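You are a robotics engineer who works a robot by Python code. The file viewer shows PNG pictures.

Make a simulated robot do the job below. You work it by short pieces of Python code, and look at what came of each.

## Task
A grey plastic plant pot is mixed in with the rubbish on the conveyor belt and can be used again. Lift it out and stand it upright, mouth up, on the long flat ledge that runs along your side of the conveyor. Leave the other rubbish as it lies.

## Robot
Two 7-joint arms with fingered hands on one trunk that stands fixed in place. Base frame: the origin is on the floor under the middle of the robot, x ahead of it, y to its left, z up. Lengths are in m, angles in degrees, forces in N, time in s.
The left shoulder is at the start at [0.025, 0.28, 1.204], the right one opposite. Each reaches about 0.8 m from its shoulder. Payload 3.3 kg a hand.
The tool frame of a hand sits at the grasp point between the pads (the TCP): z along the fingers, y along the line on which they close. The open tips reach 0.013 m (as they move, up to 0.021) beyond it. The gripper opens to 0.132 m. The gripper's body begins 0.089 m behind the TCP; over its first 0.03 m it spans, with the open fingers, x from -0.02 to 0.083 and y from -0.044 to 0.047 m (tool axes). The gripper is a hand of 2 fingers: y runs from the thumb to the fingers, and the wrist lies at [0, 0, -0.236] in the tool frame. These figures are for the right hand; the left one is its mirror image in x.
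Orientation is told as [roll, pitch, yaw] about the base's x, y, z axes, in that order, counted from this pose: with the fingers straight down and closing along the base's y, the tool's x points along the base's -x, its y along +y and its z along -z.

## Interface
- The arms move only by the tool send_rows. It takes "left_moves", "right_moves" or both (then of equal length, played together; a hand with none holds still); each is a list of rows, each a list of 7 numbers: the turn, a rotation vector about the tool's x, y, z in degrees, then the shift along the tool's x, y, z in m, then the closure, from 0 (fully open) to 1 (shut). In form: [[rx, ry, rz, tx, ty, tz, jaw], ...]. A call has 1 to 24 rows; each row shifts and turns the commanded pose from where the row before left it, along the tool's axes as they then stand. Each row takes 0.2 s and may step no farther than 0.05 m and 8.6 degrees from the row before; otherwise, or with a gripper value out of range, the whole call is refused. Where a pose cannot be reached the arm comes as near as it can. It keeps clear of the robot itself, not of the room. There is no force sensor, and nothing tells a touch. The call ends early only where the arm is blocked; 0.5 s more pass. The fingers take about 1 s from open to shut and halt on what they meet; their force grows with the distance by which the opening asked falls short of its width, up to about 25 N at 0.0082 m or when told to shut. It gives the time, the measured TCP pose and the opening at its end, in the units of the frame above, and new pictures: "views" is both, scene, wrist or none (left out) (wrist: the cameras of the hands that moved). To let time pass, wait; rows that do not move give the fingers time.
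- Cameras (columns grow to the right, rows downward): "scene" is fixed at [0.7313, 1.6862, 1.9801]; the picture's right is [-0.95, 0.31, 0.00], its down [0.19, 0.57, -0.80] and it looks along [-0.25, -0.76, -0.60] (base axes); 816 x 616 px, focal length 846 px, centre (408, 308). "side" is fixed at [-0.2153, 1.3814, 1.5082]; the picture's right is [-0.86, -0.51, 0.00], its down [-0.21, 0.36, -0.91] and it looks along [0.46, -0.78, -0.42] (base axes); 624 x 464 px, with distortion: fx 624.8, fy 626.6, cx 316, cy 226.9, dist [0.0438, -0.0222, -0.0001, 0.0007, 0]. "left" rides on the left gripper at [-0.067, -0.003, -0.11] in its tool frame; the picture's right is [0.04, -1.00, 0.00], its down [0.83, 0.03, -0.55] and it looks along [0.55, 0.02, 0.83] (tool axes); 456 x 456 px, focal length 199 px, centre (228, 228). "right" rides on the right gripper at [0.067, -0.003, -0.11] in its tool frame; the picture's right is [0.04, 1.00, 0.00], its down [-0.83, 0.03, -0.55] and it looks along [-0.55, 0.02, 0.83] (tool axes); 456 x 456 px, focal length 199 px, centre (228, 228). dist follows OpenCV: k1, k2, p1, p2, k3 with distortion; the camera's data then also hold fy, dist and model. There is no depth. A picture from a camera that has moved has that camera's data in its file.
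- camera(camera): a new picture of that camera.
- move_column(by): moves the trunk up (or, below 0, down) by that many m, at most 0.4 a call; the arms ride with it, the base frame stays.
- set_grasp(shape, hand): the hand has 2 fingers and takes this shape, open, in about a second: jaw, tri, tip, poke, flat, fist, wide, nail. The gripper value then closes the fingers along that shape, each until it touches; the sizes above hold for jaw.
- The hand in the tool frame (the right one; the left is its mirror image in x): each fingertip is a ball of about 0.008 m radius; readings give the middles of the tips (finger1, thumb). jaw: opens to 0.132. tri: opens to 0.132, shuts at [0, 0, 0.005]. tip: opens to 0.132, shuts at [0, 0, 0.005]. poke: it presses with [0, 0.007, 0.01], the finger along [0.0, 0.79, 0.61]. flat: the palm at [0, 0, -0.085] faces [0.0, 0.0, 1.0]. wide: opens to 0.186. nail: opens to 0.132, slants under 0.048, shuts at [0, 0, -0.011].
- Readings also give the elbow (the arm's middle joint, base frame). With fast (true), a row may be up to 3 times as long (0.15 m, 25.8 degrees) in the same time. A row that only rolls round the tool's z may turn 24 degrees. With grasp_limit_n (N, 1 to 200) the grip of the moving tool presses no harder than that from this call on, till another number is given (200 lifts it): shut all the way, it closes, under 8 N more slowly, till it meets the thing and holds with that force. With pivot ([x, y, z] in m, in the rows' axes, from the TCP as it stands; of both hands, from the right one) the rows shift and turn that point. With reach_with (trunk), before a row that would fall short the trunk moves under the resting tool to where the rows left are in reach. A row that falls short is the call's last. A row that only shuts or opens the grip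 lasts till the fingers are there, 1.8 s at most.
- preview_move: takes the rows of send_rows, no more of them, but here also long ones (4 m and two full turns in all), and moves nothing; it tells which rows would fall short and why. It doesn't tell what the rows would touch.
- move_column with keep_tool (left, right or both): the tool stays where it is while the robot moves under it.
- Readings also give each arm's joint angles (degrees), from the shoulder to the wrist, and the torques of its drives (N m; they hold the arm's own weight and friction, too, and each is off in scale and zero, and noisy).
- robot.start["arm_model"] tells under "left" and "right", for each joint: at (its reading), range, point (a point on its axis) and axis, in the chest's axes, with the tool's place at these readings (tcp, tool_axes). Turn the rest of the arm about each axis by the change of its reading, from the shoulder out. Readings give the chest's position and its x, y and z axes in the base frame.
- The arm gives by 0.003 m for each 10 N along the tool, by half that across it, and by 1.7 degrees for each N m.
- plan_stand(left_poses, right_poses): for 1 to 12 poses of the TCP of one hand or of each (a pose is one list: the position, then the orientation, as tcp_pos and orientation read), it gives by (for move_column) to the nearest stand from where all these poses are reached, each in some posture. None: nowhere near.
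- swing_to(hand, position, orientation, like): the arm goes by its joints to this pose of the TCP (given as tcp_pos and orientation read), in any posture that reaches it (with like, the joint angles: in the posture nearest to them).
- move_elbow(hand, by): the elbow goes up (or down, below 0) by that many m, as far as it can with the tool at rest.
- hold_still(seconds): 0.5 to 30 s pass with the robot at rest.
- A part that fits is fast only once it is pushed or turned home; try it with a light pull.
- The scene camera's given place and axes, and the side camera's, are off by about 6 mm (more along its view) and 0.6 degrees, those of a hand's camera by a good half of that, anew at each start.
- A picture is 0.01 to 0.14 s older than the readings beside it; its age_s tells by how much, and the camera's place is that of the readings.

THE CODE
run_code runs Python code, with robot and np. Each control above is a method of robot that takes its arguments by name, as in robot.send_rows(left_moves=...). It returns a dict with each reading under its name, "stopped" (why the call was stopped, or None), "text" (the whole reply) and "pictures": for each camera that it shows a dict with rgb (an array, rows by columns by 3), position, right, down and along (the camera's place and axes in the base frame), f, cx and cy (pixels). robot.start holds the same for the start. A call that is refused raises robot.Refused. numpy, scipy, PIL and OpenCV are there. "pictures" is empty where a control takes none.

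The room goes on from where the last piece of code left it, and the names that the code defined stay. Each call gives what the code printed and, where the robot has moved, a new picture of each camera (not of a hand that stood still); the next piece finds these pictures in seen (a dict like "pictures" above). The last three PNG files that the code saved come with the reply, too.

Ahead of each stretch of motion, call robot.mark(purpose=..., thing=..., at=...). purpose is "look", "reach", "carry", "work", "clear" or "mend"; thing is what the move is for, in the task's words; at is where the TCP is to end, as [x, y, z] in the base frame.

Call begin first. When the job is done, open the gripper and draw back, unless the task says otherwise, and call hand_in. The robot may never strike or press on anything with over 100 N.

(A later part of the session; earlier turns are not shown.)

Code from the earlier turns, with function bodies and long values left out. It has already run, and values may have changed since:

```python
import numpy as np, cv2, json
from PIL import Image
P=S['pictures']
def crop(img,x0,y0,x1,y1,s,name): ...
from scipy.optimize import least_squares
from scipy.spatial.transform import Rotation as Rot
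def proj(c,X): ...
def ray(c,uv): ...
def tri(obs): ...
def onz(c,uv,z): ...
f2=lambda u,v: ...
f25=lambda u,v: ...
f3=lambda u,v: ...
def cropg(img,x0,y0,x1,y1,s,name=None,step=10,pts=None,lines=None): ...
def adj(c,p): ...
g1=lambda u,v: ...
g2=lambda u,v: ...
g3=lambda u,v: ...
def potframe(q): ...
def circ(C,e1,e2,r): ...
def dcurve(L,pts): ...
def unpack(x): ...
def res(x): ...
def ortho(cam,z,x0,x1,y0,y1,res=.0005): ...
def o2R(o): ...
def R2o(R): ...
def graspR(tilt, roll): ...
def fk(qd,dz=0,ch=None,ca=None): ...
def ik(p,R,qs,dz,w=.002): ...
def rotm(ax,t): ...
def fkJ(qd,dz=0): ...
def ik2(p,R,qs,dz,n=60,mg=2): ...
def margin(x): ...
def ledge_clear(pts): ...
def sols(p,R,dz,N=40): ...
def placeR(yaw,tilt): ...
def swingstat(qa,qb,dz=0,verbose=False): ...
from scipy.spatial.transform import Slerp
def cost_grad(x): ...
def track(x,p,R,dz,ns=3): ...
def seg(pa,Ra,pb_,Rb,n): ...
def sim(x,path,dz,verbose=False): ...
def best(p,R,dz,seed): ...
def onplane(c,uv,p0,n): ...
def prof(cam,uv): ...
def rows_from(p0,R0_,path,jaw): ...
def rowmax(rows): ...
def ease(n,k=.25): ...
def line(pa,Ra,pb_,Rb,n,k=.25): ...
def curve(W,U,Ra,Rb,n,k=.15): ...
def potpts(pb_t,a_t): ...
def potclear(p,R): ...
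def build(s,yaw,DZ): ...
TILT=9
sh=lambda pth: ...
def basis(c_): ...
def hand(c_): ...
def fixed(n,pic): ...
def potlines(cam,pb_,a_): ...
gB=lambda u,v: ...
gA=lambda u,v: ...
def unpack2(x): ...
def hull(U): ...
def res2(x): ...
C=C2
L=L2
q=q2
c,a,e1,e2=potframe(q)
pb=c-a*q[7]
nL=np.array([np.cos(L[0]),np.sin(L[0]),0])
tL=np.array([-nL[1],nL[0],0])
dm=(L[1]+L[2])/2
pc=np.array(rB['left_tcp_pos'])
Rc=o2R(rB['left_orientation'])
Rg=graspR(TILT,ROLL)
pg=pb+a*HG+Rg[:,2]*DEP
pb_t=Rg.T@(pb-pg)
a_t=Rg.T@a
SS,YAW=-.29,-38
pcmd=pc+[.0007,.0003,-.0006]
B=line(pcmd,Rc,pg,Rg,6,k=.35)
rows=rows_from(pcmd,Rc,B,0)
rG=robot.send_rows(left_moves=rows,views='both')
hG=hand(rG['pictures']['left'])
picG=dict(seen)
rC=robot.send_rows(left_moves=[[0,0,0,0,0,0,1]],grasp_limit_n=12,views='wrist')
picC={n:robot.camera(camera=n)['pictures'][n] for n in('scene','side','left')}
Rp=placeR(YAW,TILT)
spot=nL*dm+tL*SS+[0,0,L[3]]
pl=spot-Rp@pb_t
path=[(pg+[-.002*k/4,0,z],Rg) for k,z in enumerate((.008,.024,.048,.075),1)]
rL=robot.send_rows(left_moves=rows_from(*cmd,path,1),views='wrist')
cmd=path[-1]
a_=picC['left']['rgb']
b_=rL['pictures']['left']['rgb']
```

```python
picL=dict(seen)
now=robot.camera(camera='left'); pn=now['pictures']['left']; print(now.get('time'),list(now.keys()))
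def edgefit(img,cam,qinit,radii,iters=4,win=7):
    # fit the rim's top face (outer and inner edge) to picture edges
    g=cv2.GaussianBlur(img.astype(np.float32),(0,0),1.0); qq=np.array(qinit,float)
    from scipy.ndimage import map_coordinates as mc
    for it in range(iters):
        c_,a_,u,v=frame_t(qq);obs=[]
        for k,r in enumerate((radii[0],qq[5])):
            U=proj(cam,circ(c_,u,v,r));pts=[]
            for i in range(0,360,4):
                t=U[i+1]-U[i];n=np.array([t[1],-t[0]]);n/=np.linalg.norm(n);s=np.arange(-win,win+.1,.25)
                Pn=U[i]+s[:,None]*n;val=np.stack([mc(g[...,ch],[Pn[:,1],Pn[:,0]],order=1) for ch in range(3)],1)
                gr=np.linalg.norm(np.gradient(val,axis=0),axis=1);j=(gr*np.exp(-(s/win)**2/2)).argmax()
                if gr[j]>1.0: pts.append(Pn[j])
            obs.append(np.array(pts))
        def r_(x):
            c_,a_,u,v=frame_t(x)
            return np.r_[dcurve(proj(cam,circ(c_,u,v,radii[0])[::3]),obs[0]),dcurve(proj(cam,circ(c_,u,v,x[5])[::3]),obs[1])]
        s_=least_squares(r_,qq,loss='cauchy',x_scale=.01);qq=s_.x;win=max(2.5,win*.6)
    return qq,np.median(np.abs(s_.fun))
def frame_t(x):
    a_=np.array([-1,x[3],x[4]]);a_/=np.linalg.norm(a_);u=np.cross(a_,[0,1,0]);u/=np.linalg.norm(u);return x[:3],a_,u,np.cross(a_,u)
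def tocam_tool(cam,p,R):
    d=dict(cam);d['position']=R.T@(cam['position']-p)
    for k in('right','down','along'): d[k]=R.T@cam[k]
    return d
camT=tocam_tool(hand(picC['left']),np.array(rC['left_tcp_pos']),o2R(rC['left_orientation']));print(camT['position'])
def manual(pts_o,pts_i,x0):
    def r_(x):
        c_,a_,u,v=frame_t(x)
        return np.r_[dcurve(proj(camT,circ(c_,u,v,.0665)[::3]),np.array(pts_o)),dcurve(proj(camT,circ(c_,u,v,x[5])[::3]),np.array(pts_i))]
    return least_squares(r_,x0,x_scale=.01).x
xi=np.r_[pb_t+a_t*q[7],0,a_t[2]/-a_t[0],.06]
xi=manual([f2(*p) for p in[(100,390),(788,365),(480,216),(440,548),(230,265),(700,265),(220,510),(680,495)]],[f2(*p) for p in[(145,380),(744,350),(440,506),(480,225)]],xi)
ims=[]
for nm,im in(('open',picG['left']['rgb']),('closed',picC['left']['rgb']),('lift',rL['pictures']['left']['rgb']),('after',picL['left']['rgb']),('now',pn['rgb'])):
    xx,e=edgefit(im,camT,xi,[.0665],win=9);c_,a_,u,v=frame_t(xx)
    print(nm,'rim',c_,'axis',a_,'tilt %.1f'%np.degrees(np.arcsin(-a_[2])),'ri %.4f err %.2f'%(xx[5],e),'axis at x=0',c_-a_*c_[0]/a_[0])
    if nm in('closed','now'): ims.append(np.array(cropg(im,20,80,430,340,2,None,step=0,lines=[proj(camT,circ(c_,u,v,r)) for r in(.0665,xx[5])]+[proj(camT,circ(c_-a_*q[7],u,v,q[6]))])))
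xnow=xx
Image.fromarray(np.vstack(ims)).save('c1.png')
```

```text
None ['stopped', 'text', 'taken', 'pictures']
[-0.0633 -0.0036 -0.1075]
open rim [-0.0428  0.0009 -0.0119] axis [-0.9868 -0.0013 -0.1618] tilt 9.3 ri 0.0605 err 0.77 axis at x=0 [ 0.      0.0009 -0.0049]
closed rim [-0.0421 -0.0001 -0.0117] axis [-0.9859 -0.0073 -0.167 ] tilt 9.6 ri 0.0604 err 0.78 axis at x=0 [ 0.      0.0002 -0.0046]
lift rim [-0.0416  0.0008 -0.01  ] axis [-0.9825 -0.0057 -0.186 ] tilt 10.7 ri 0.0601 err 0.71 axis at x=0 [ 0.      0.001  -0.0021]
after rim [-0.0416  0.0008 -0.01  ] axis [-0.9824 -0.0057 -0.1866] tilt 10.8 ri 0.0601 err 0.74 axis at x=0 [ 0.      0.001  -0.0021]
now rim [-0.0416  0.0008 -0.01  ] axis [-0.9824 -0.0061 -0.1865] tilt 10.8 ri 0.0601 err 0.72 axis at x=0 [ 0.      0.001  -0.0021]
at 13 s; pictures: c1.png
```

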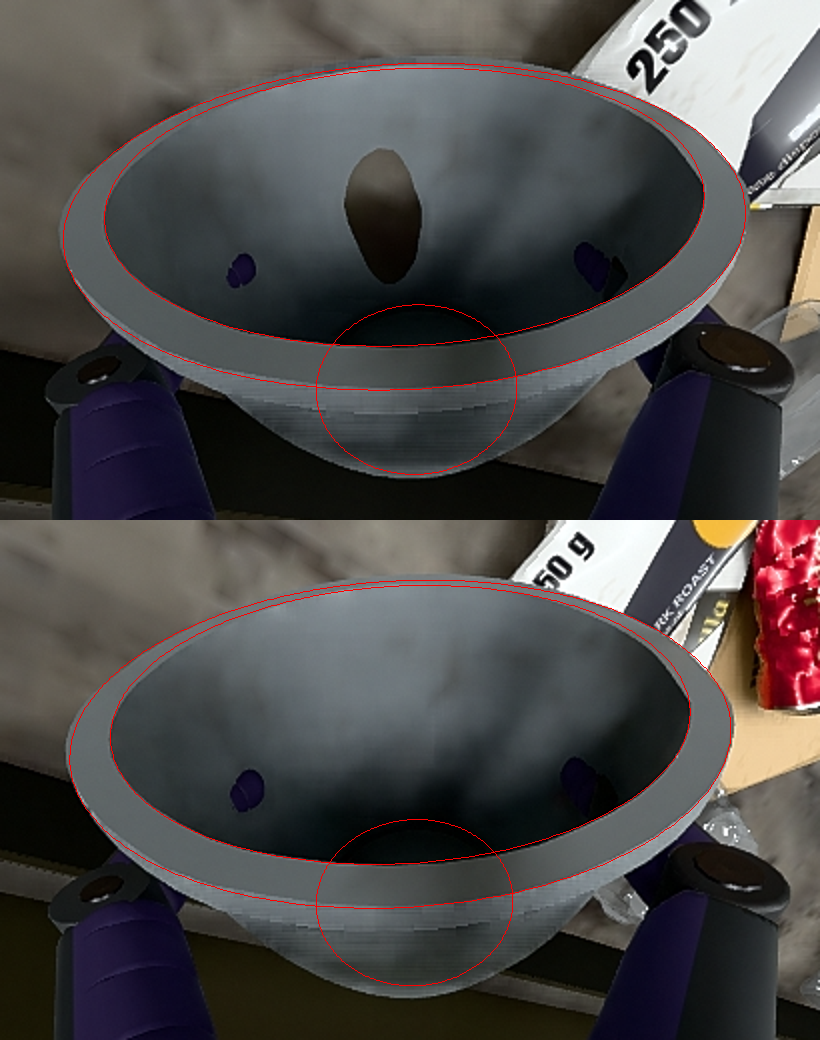

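```python
c_,a_t,_,_=frame_t(xnow); 
TILT2=10.2; a_t=np.array([-np.cos(np.radians(TILT2)),0,-np.sin(np.radians(TILT2))]); pb_t=c_-a_t*q[7]; PP=potpts(pb_t,a_t); print(pb_t)
Rp=placeR(YAW,TILT2); pl=spot-Rp@pb_t; hov=pl+[0,0,.028]
p1=cmd[0]; mid=np.array([.505,.55,1.015])
Cc=curve([p1,pg+[.02,-.015,.18],mid,(mid*.3+hov*.7)+[.015,0,.022],hov],[0,.2,.55,.88,1],Rg,Rp,24,k=.2)
rows=rows_from(*cmd,Cc,1); print(rowmax(rows),np.round([potclear(*w) for w in Cc],3))
x,m,e,cl=sim(np.array(rL['left_joint angles']),Cc,0);print(np.round(x),m,e,cl)
pv=robot.preview_move(left_moves=rows)['text'];print(pv)
if pv.startswith('every row'):
    robot.mark(purpose='carry',thing='grey plastic plant pot',at=[float(v) for v in pl])
    rH=robot.send_rows(left_moves=rows,views='wrist'); print(rH['text']); cmd=Cc[-1]; print(hov,R2o(Rp))
```

```text
[0.0478 0.0008 0.006 ]
(np.float64(7.23), np.float64(0.0407)) [0.088 0.089 0.09  0.09  0.093 0.099 0.106 0.114 0.121 0.126 0.126 0.12  0.11  0.1   0.089 0.079 0.07  0.063 0.058 0.054 0.046 0.038 0.032 0.028]
[ -30.  131.   42.  114.    1.  -12. -152.] 9.27214600676453 0.0001746736362513975 0.10819579086775954
every row is in reach
left fingertips at the last pose, as now bent (base frame): [[0.618, 0.206, 0.973], [0.548, 0.119, 0.972]]
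time: 18.3
left_tcp_pos: [0.58, 0.1652, 0.975]
left_orientation: [2.2, -80.0, -39.9]
left_grip_width: 0.0965
left_shape: jaw
left_fingertips: [[-0.0002, 0.0554, 0.0063], [-0.0006, -0.0558, 0.0047]]
left_joint angles: [-22.5, 137.5, 29.3, 115.5, 10.7, -13.1, -147.7]
left_joint torques: [9.67, 4.53, 3.89, -3.17, 1.53, -0.41, 0.02]
left_elbow: [0.1964, 0.4677, 1.1126]
right_tcp_pos: [0.3455, 0.0019, 0.9555]
right_orientation: [-0.1, 0.0, 0.0]
right_grip_width: 0.1319
right_shape: jaw
right_fingertips: [[0.0, 0.0739, 0.0053], [0.0002, -0.0745, 0.0052]]
right_joint angles: [170.2, -20.8, -126.4, 64.1, -63.6, 85.2, 82.7]
right_joint torques: [7.5, 7.76, 0.13, -5.37, 0.03, 0.02, 0.0]
right_elbow: [0.1631, -0.1538, 1.1793]
left joints allow a turn about the tool's z of: [30.0, -330.0]
trunk travel left (down, up): [-0.22, 0.541]
chest position: [0.0389, 0.0018, 0.9379]
chest axes: [[0.9848, -0.0003, -0.1739], [0.0, 1.0, -0.0018], [0.1739, 0.0018, 0.9848]]
[0.5798 0.1658 0.974 ] [  0.  -79.8 -38. ]
at 18 s; pictures: scene, left, side
```

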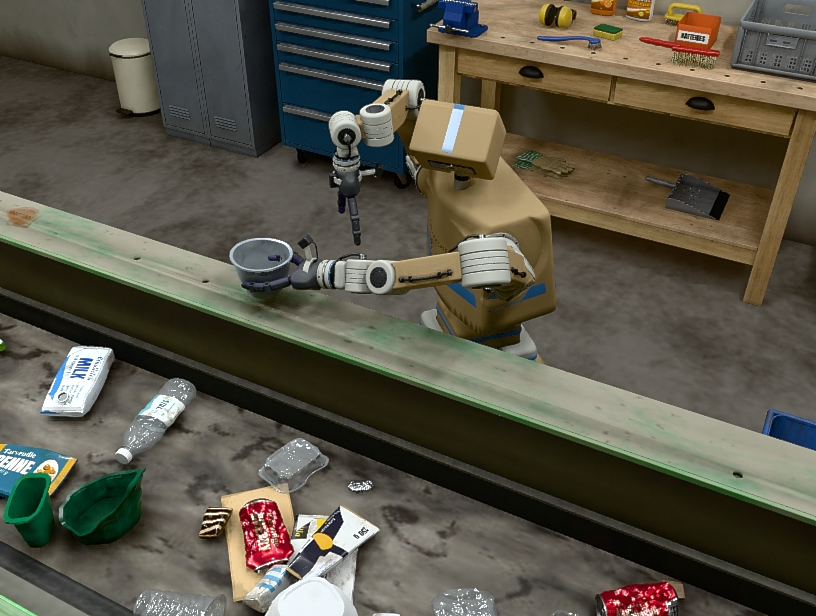

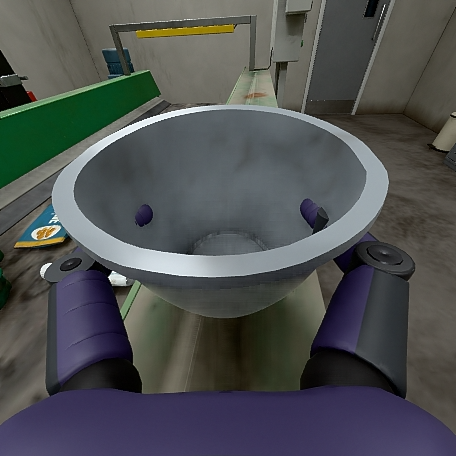

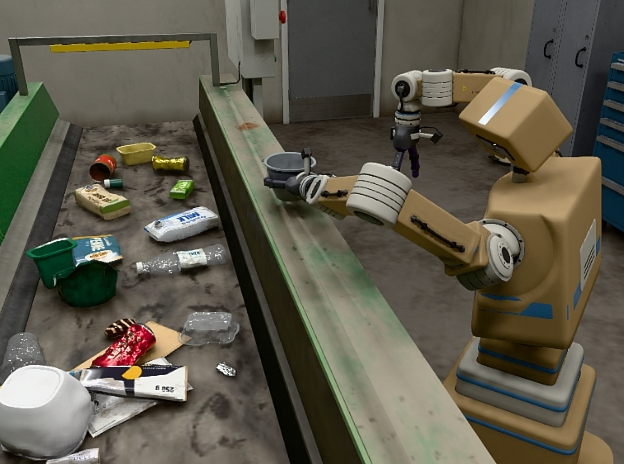

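```python
picH=dict(seen)
xx,e=edgefit(picH['left']['rgb'],camT,xnow,[.0665],win=7);c_,a_,u,v=frame_t(xx)
pH=np.array(rH['left_tcp_pos']);RH=o2R(rH['left_orientation'])
aw=RH@a_; bw=pH+RH@(c_-a_*q[7])
print('rim',c_,'axis',a_,'err',e,'world axis',aw,'lean %.1f'%np.degrees(np.arccos(aw[2])),'base',bw,'d',bw@nL,dm,'gap',bw[2]-L[3])
cropg(picH['left']['rgb'],20,80,430,340,2,'c1.png',step=0,lines=[proj(camT,circ(c_,u,v,r)) for r in(.0665,xx[5])]+[proj(camT,circ(c_-a_*q[7],u,v,q[6]))])
cropg(picH['scene']['rgb'],210,220,350,320,7,'c2.png',lines=potlines(C['sc'],bw,aw))
cropg(picH['side']['rgb'],240,130,360,230,8,'c3.png',lines=potlines(C['sd'],bw,aw))
```

```text
rim [-0.0419  0.0008 -0.0107] axis [-0.9798 -0.0008 -0.1999] err 0.7404709245330976 world axis [-0.0258  0.0105  0.9996] lean 1.6 base [0.58   0.1666 0.9273] d 0.5280891463837329 0.5277835349831055 gap 0.02941555668105089
at 18 s; pictures: c1.png, c2.png, c3.png
```

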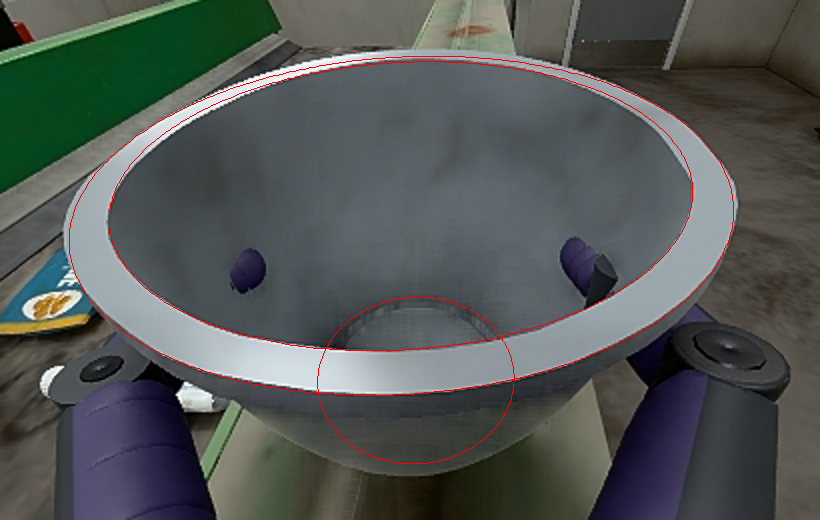

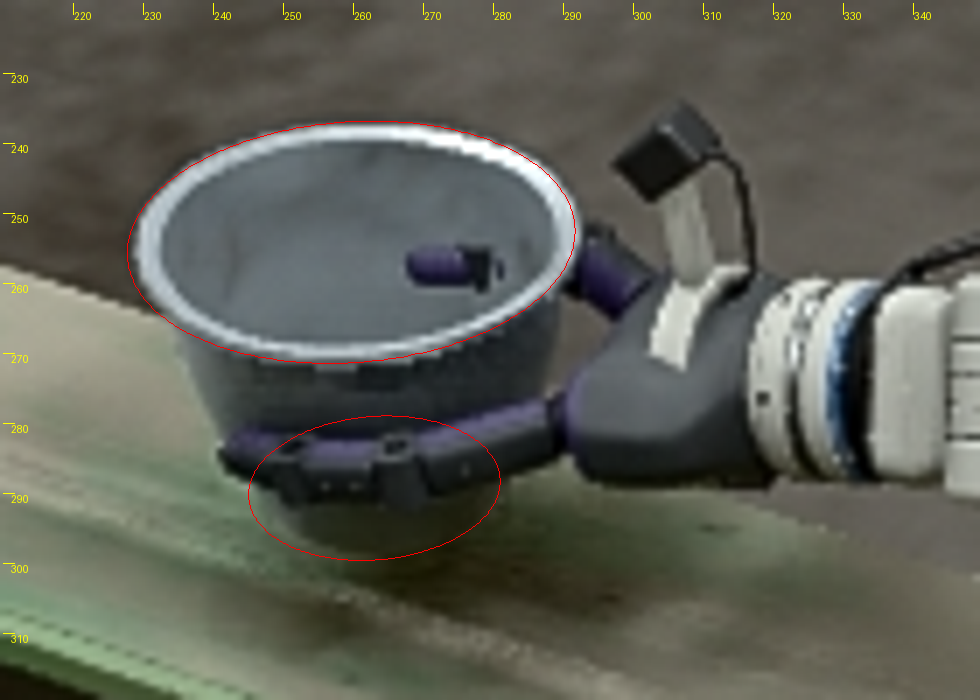

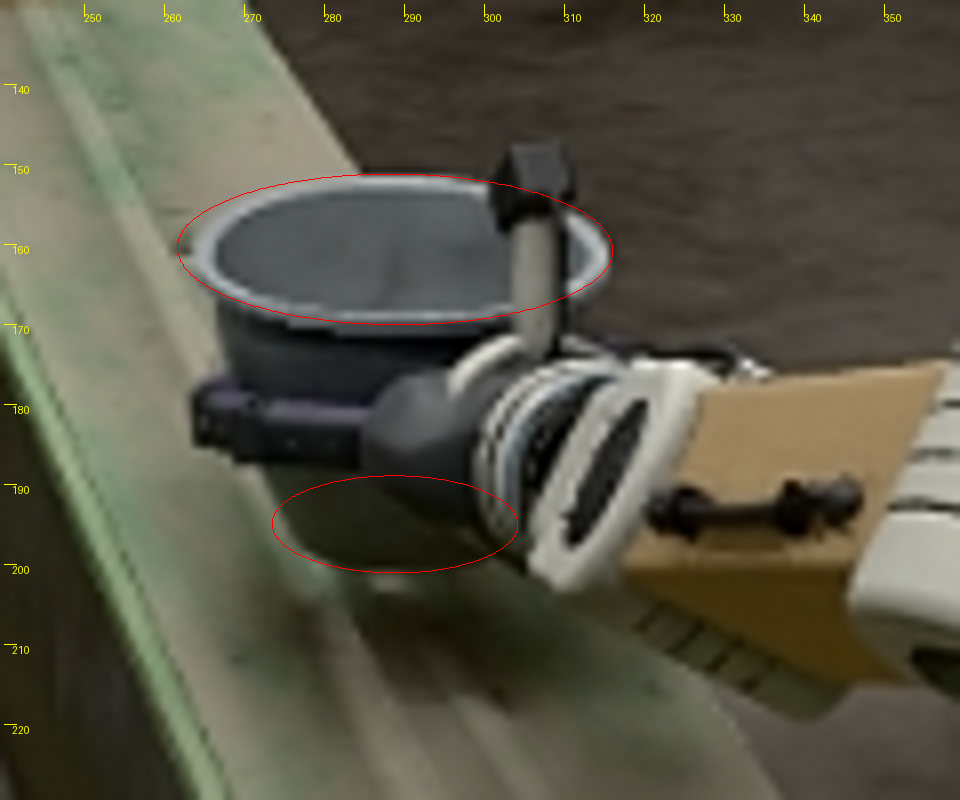

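```python
rv=np.cross(aw,[0,0,1])*.8
Rf=Rot.from_rotvec(rv).as_matrix()@cmd[1]
bt=c_-a_*q[7]
pf=cmd[0]+(cmd[1]@bt-Rf@bt)+[0,0,-.0305]
sl=Slerp([0,1],Rot.from_matrix([cmd[1],Rf]))
path=[(cmd[0]+(pf-cmd[0])*t,sl(min(1,t*1.4)).as_matrix()) for t in(.3,.6,.8,.92,1)]
robot.mark(purpose='carry',thing='grey plastic plant pot',at=[float(v) for v in pf])
rD=robot.send_rows(left_moves=rows_from(*cmd,path,1),views='wrist'); print(rD['text'][:420]); cmd=path[-1]; print(pf,R2o(Rf))
picD={n:robot.camera(camera=n)['pictures'][n] for n in('scene','side','left')}
xd,e=edgefit(picD['left']['rgb'],camT,xx,[.0665],win=7);c_,a_,u,v=frame_t(xd)
pD=np.array(rD['left_tcp_pos']);RD=o2R(rD['left_orientation'])
aw=RD@a_; bw=pD+RD@(c_-a_*q[7])
print('rim',c_,'axis',a_,'err',e,'world axis',aw,'lean %.1f'%np.degrees(np.arccos(aw[2])),'base',bw,'gap',bw[2]-L[3])
cropg(picD['scene']['rgb'],210,220,350,320,7,'c2.png')
cropg(picD['side']['rgb'],240,130,360,230,8,'c3.png')
```

```text
time: 19.8
left_tcp_pos: [0.5798, 0.165, 0.9446]
left_orientation: [-1.2, -78.9, -36.7]
left_grip_width: 0.0949
left_shape: jaw
left_fingertips: [[-0.0008, 0.0543, 0.006], [-0.0006, -0.0558, 0.0047]]
left_joint angles: [-26.6, 137.3, 28.4, 116.3, 13.3, -15.0, -150.7]
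left_joint torques: [10.5, 4.21, 3.67, -2.33, 1.21, -0.36, 0.09]
left_elbow: [0.2096, 0.4677, 1.1029]
right_tcp_pos: [0.3457, 0.0019, 0.9554]
right_orie
[0.5808 0.1654 0.9435] [ -1.7645 -78.5665 -36.2668]
rim [-0.0452  0.0008 -0.0125] axis [-0.9796  0.0126 -0.2008] err 0.8106128609957065 world axis [0.0035 0.0183 0.9998] lean 1.1 base [0.5773 0.1663 0.9005] gap 0.002586198717584698
at 20 s; pictures: scene, left, side, c2.png, c3.png
```

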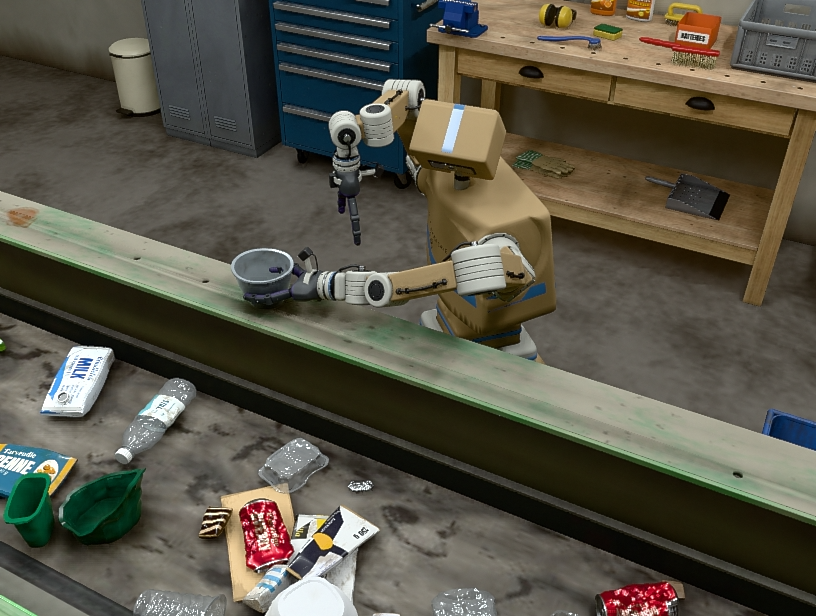

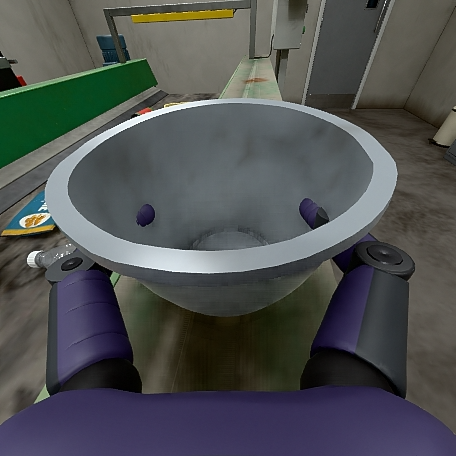

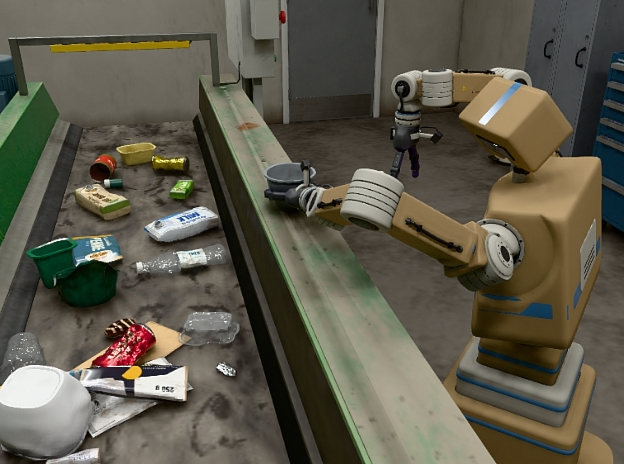

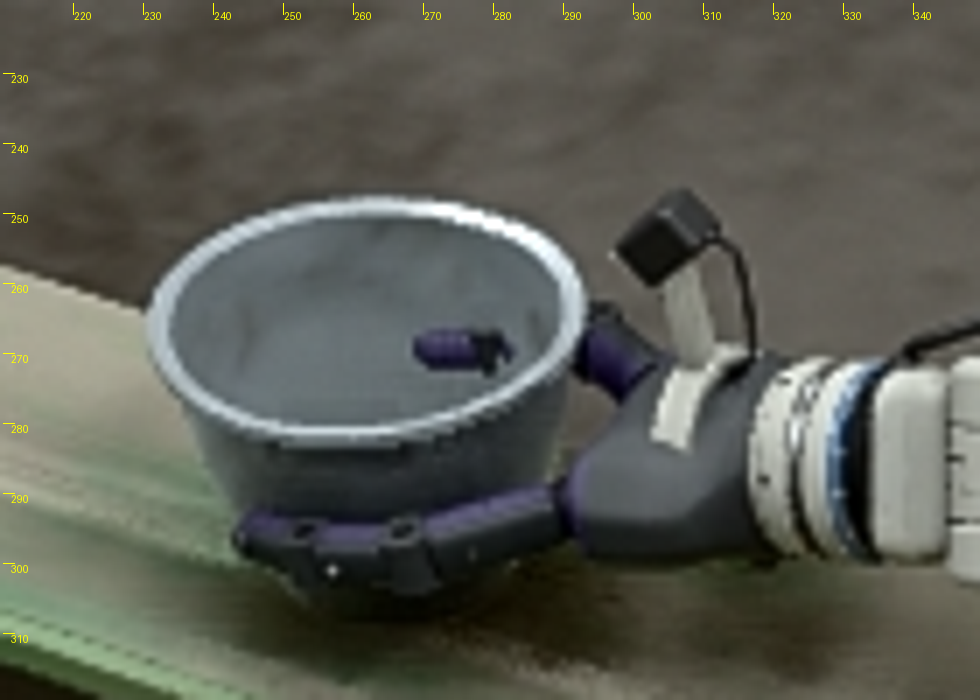

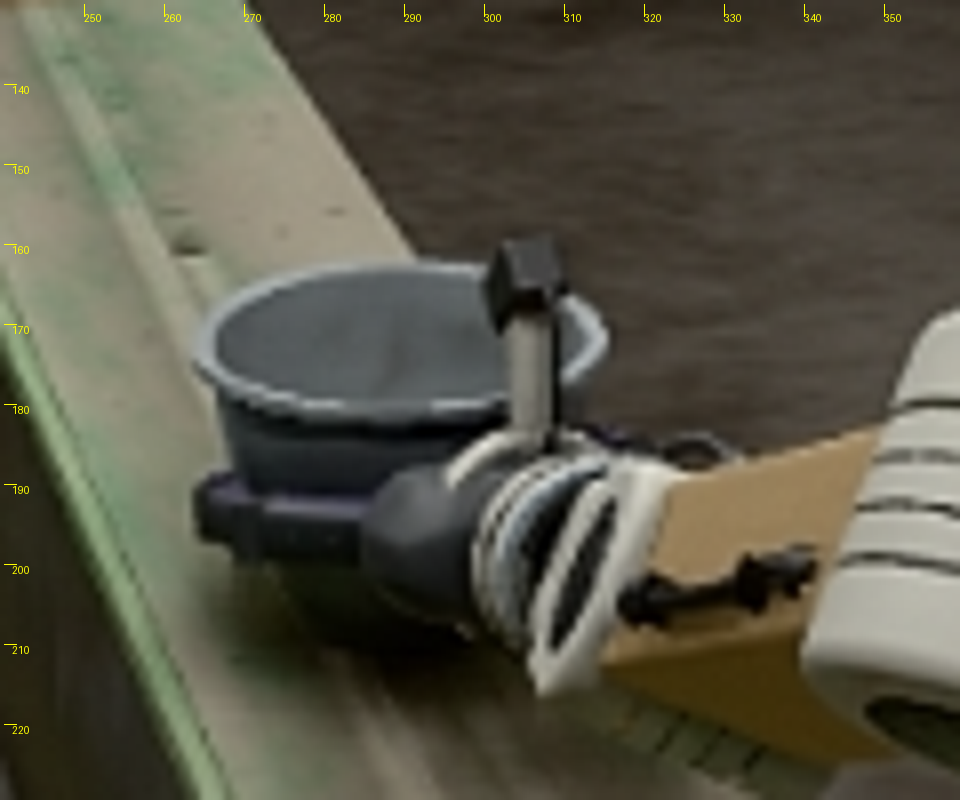

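```python
p0,Rf=cmd; z=Rf[:,2]
path=[(p0,Rf)]+[(p0-z*b+[0,0,h],Rf) for b,h in((.012,0),(.035,0),(.065,.002),(.095,.012),(.118,.028),(.13,.042))]
rows=rows_from(*cmd,path,0); rows[0]=[0,0,0,0,0,0,0]
pv=robot.preview_move(left_moves=rows)['text'];print(pv,rowmax(rows))
x,m,e,cl=sim(np.array(rD['left_joint angles']),path,0);print(np.round(x),m,e,cl)
if pv.startswith('every row'):
    robot.mark(purpose='clear',thing='grey plastic plant pot',at=[float(v) for v in path[-1][0]])
    rE=robot.send_rows(left_moves=rows,views='none'); print(rE['text'][:420]); cmd=path[-1]
```

```text
every row is in reach
left fingertips at the last pose, as now bent (base frame): [[0.517, 0.283, 1.009], [0.449, 0.197, 1.01]] (np.float64(0.0), np.float64(0.0334))
[   5.  108.   29.  129.  -19.    1. -150.] 12.341637247783098 6.038359538380316e-05 0.0814814674212071
time: 22.7
left_tcp_pos: [0.4795, 0.2446, 1.0085]
left_orientation: [-1.5, -78.8, -36.5]
left_grip_width: 0.13
left_shape: jaw
left_fingertips: [[0.0001, 0.0742, 0.0052], [0.0006, -0.0755, 0.0039]]
left_joint angles: [13.7, 115.3, 14.2, 130.3, -8.7, 0.8, -148.7]
left_joint torques: [4.97, 9.75, 4.1, -2.86, 1.51, -0.47, 0.1]
left_elbow: [0.0768, 0.5407, 1.0687]
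right_tcp_pos: [0.3457, 0.0019, 0.9553]
right_orientation
at 23 s; pictures: scene, left, side
```

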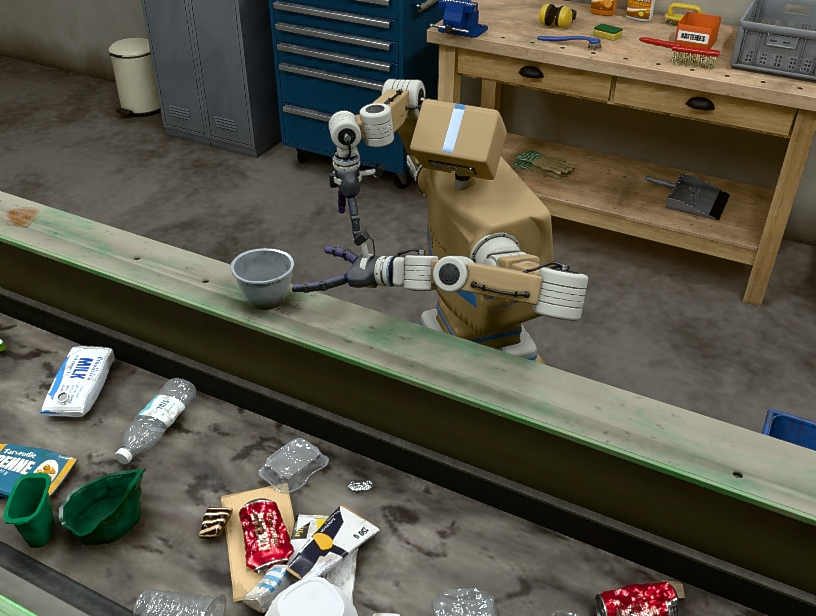

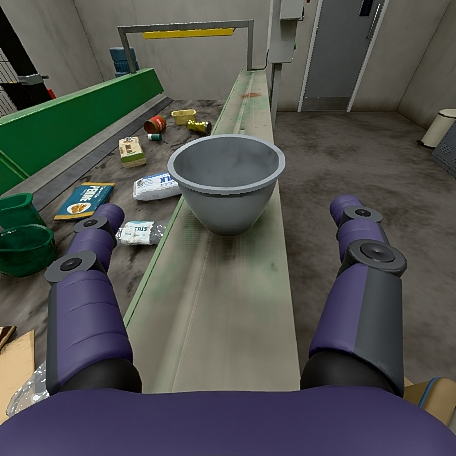

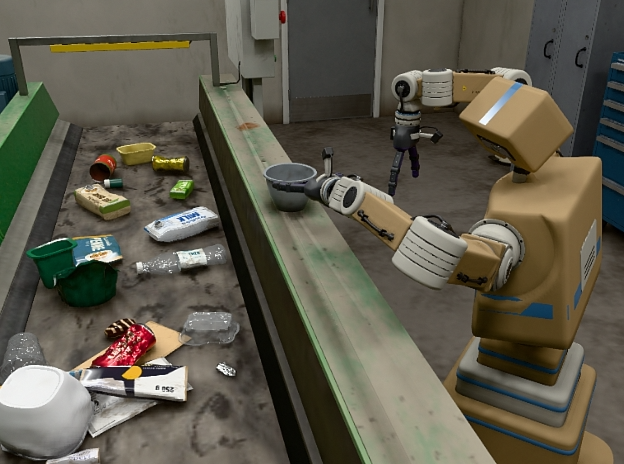

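```python
fin={n:robot.camera(camera=n)['pictures'][n] for n in('scene','side','left')}
b0=np.array([bw[0],bw[1],.9]);up=np.array([0,0,1.])
hF=hand(fin['left'])
i1=cropg(fin['scene']['rgb'],210,230,330,320,6,None,lines=potlines(C['sc'],b0,up))
i2=cropg(fin['left']['rgb'],140,115,320,250,4,None,lines=potlines(hF,b0,up),step=20)
Image.fromarray(np.hstack([np.array(i1),np.array(i2)])).save('c1.png')
d1=np.abs(fin['scene']['rgb'].astype(int)-P['scene']['rgb']).max(2);d2=np.abs(fin['side']['rgb'].astype(int)-P['side']['rgb']).max(2)
Image.fromarray(np.clip(d1*3,0,255).astype(np.uint8)).save('c2.png');Image.fromarray(np.clip(d2*3,0,255).astype(np.uint8)).save('c3.png')
pE=np.array(rE['left_tcp_pos']);RE=o2R(rE['left_orientation'])
print('tip gaps to rim',[round(np.linalg.norm((pE+RE@np.array(t)-b0)[:2])-.067-.008,3) for t in rE['left_fingertips']],'base to edges',b0@nL-L[1]-q[6],L[2]-b0@nL-q[6])
```

```text
tip gaps to rim [np.float64(0.067), np.float64(0.067)] base to edges 0.037849522769270026 0.041653271070114316
at 23 s; pictures: c1.png, c2.png, c3.png
```

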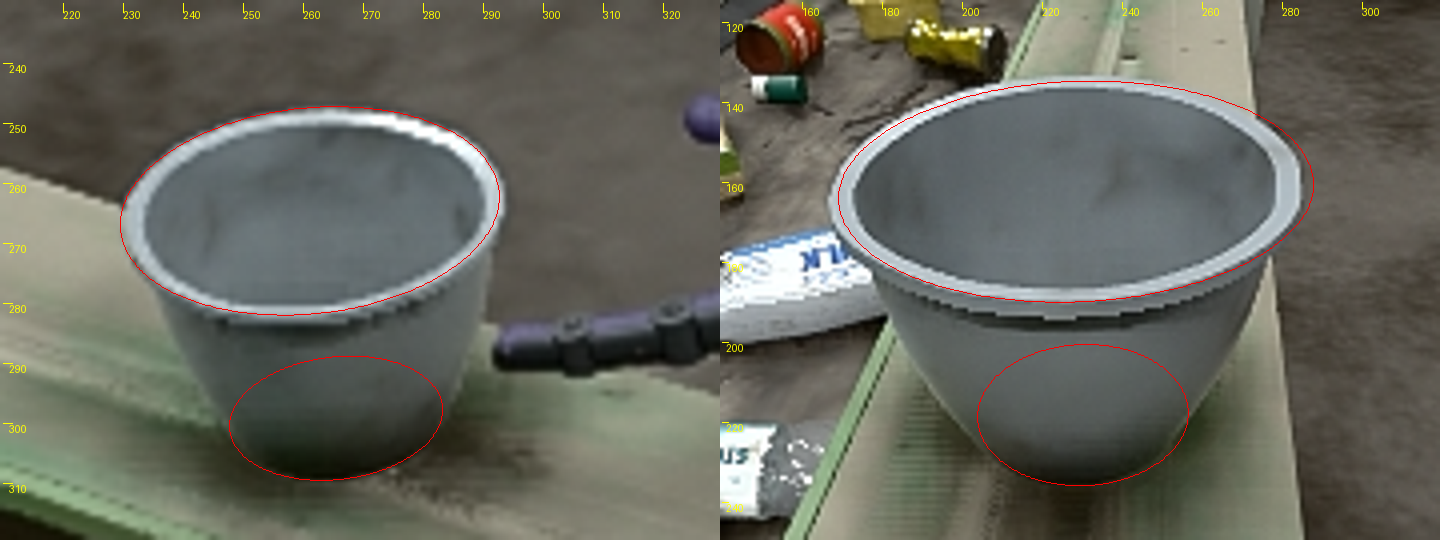

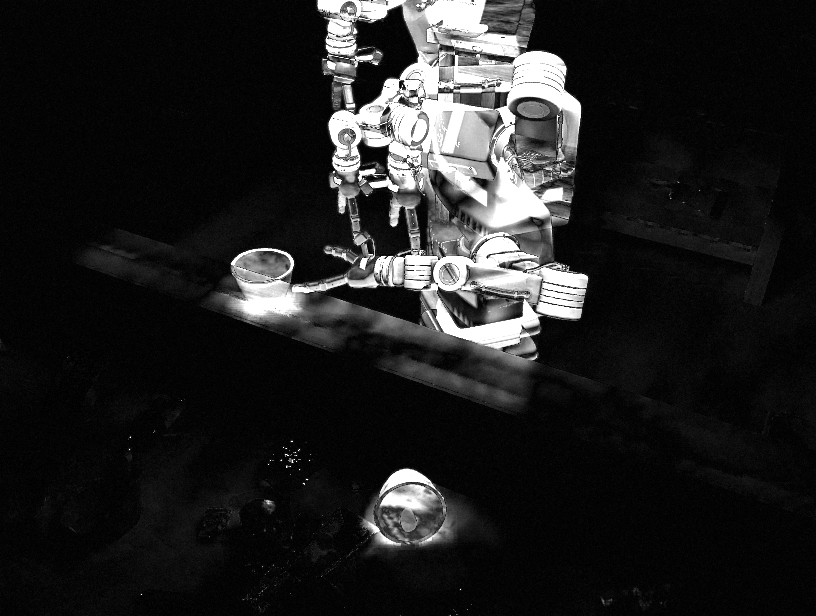

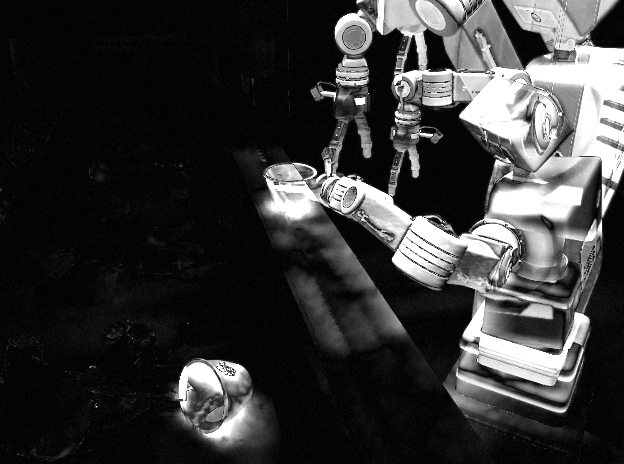

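Request:
hand_in()

```text
Handed in.
```

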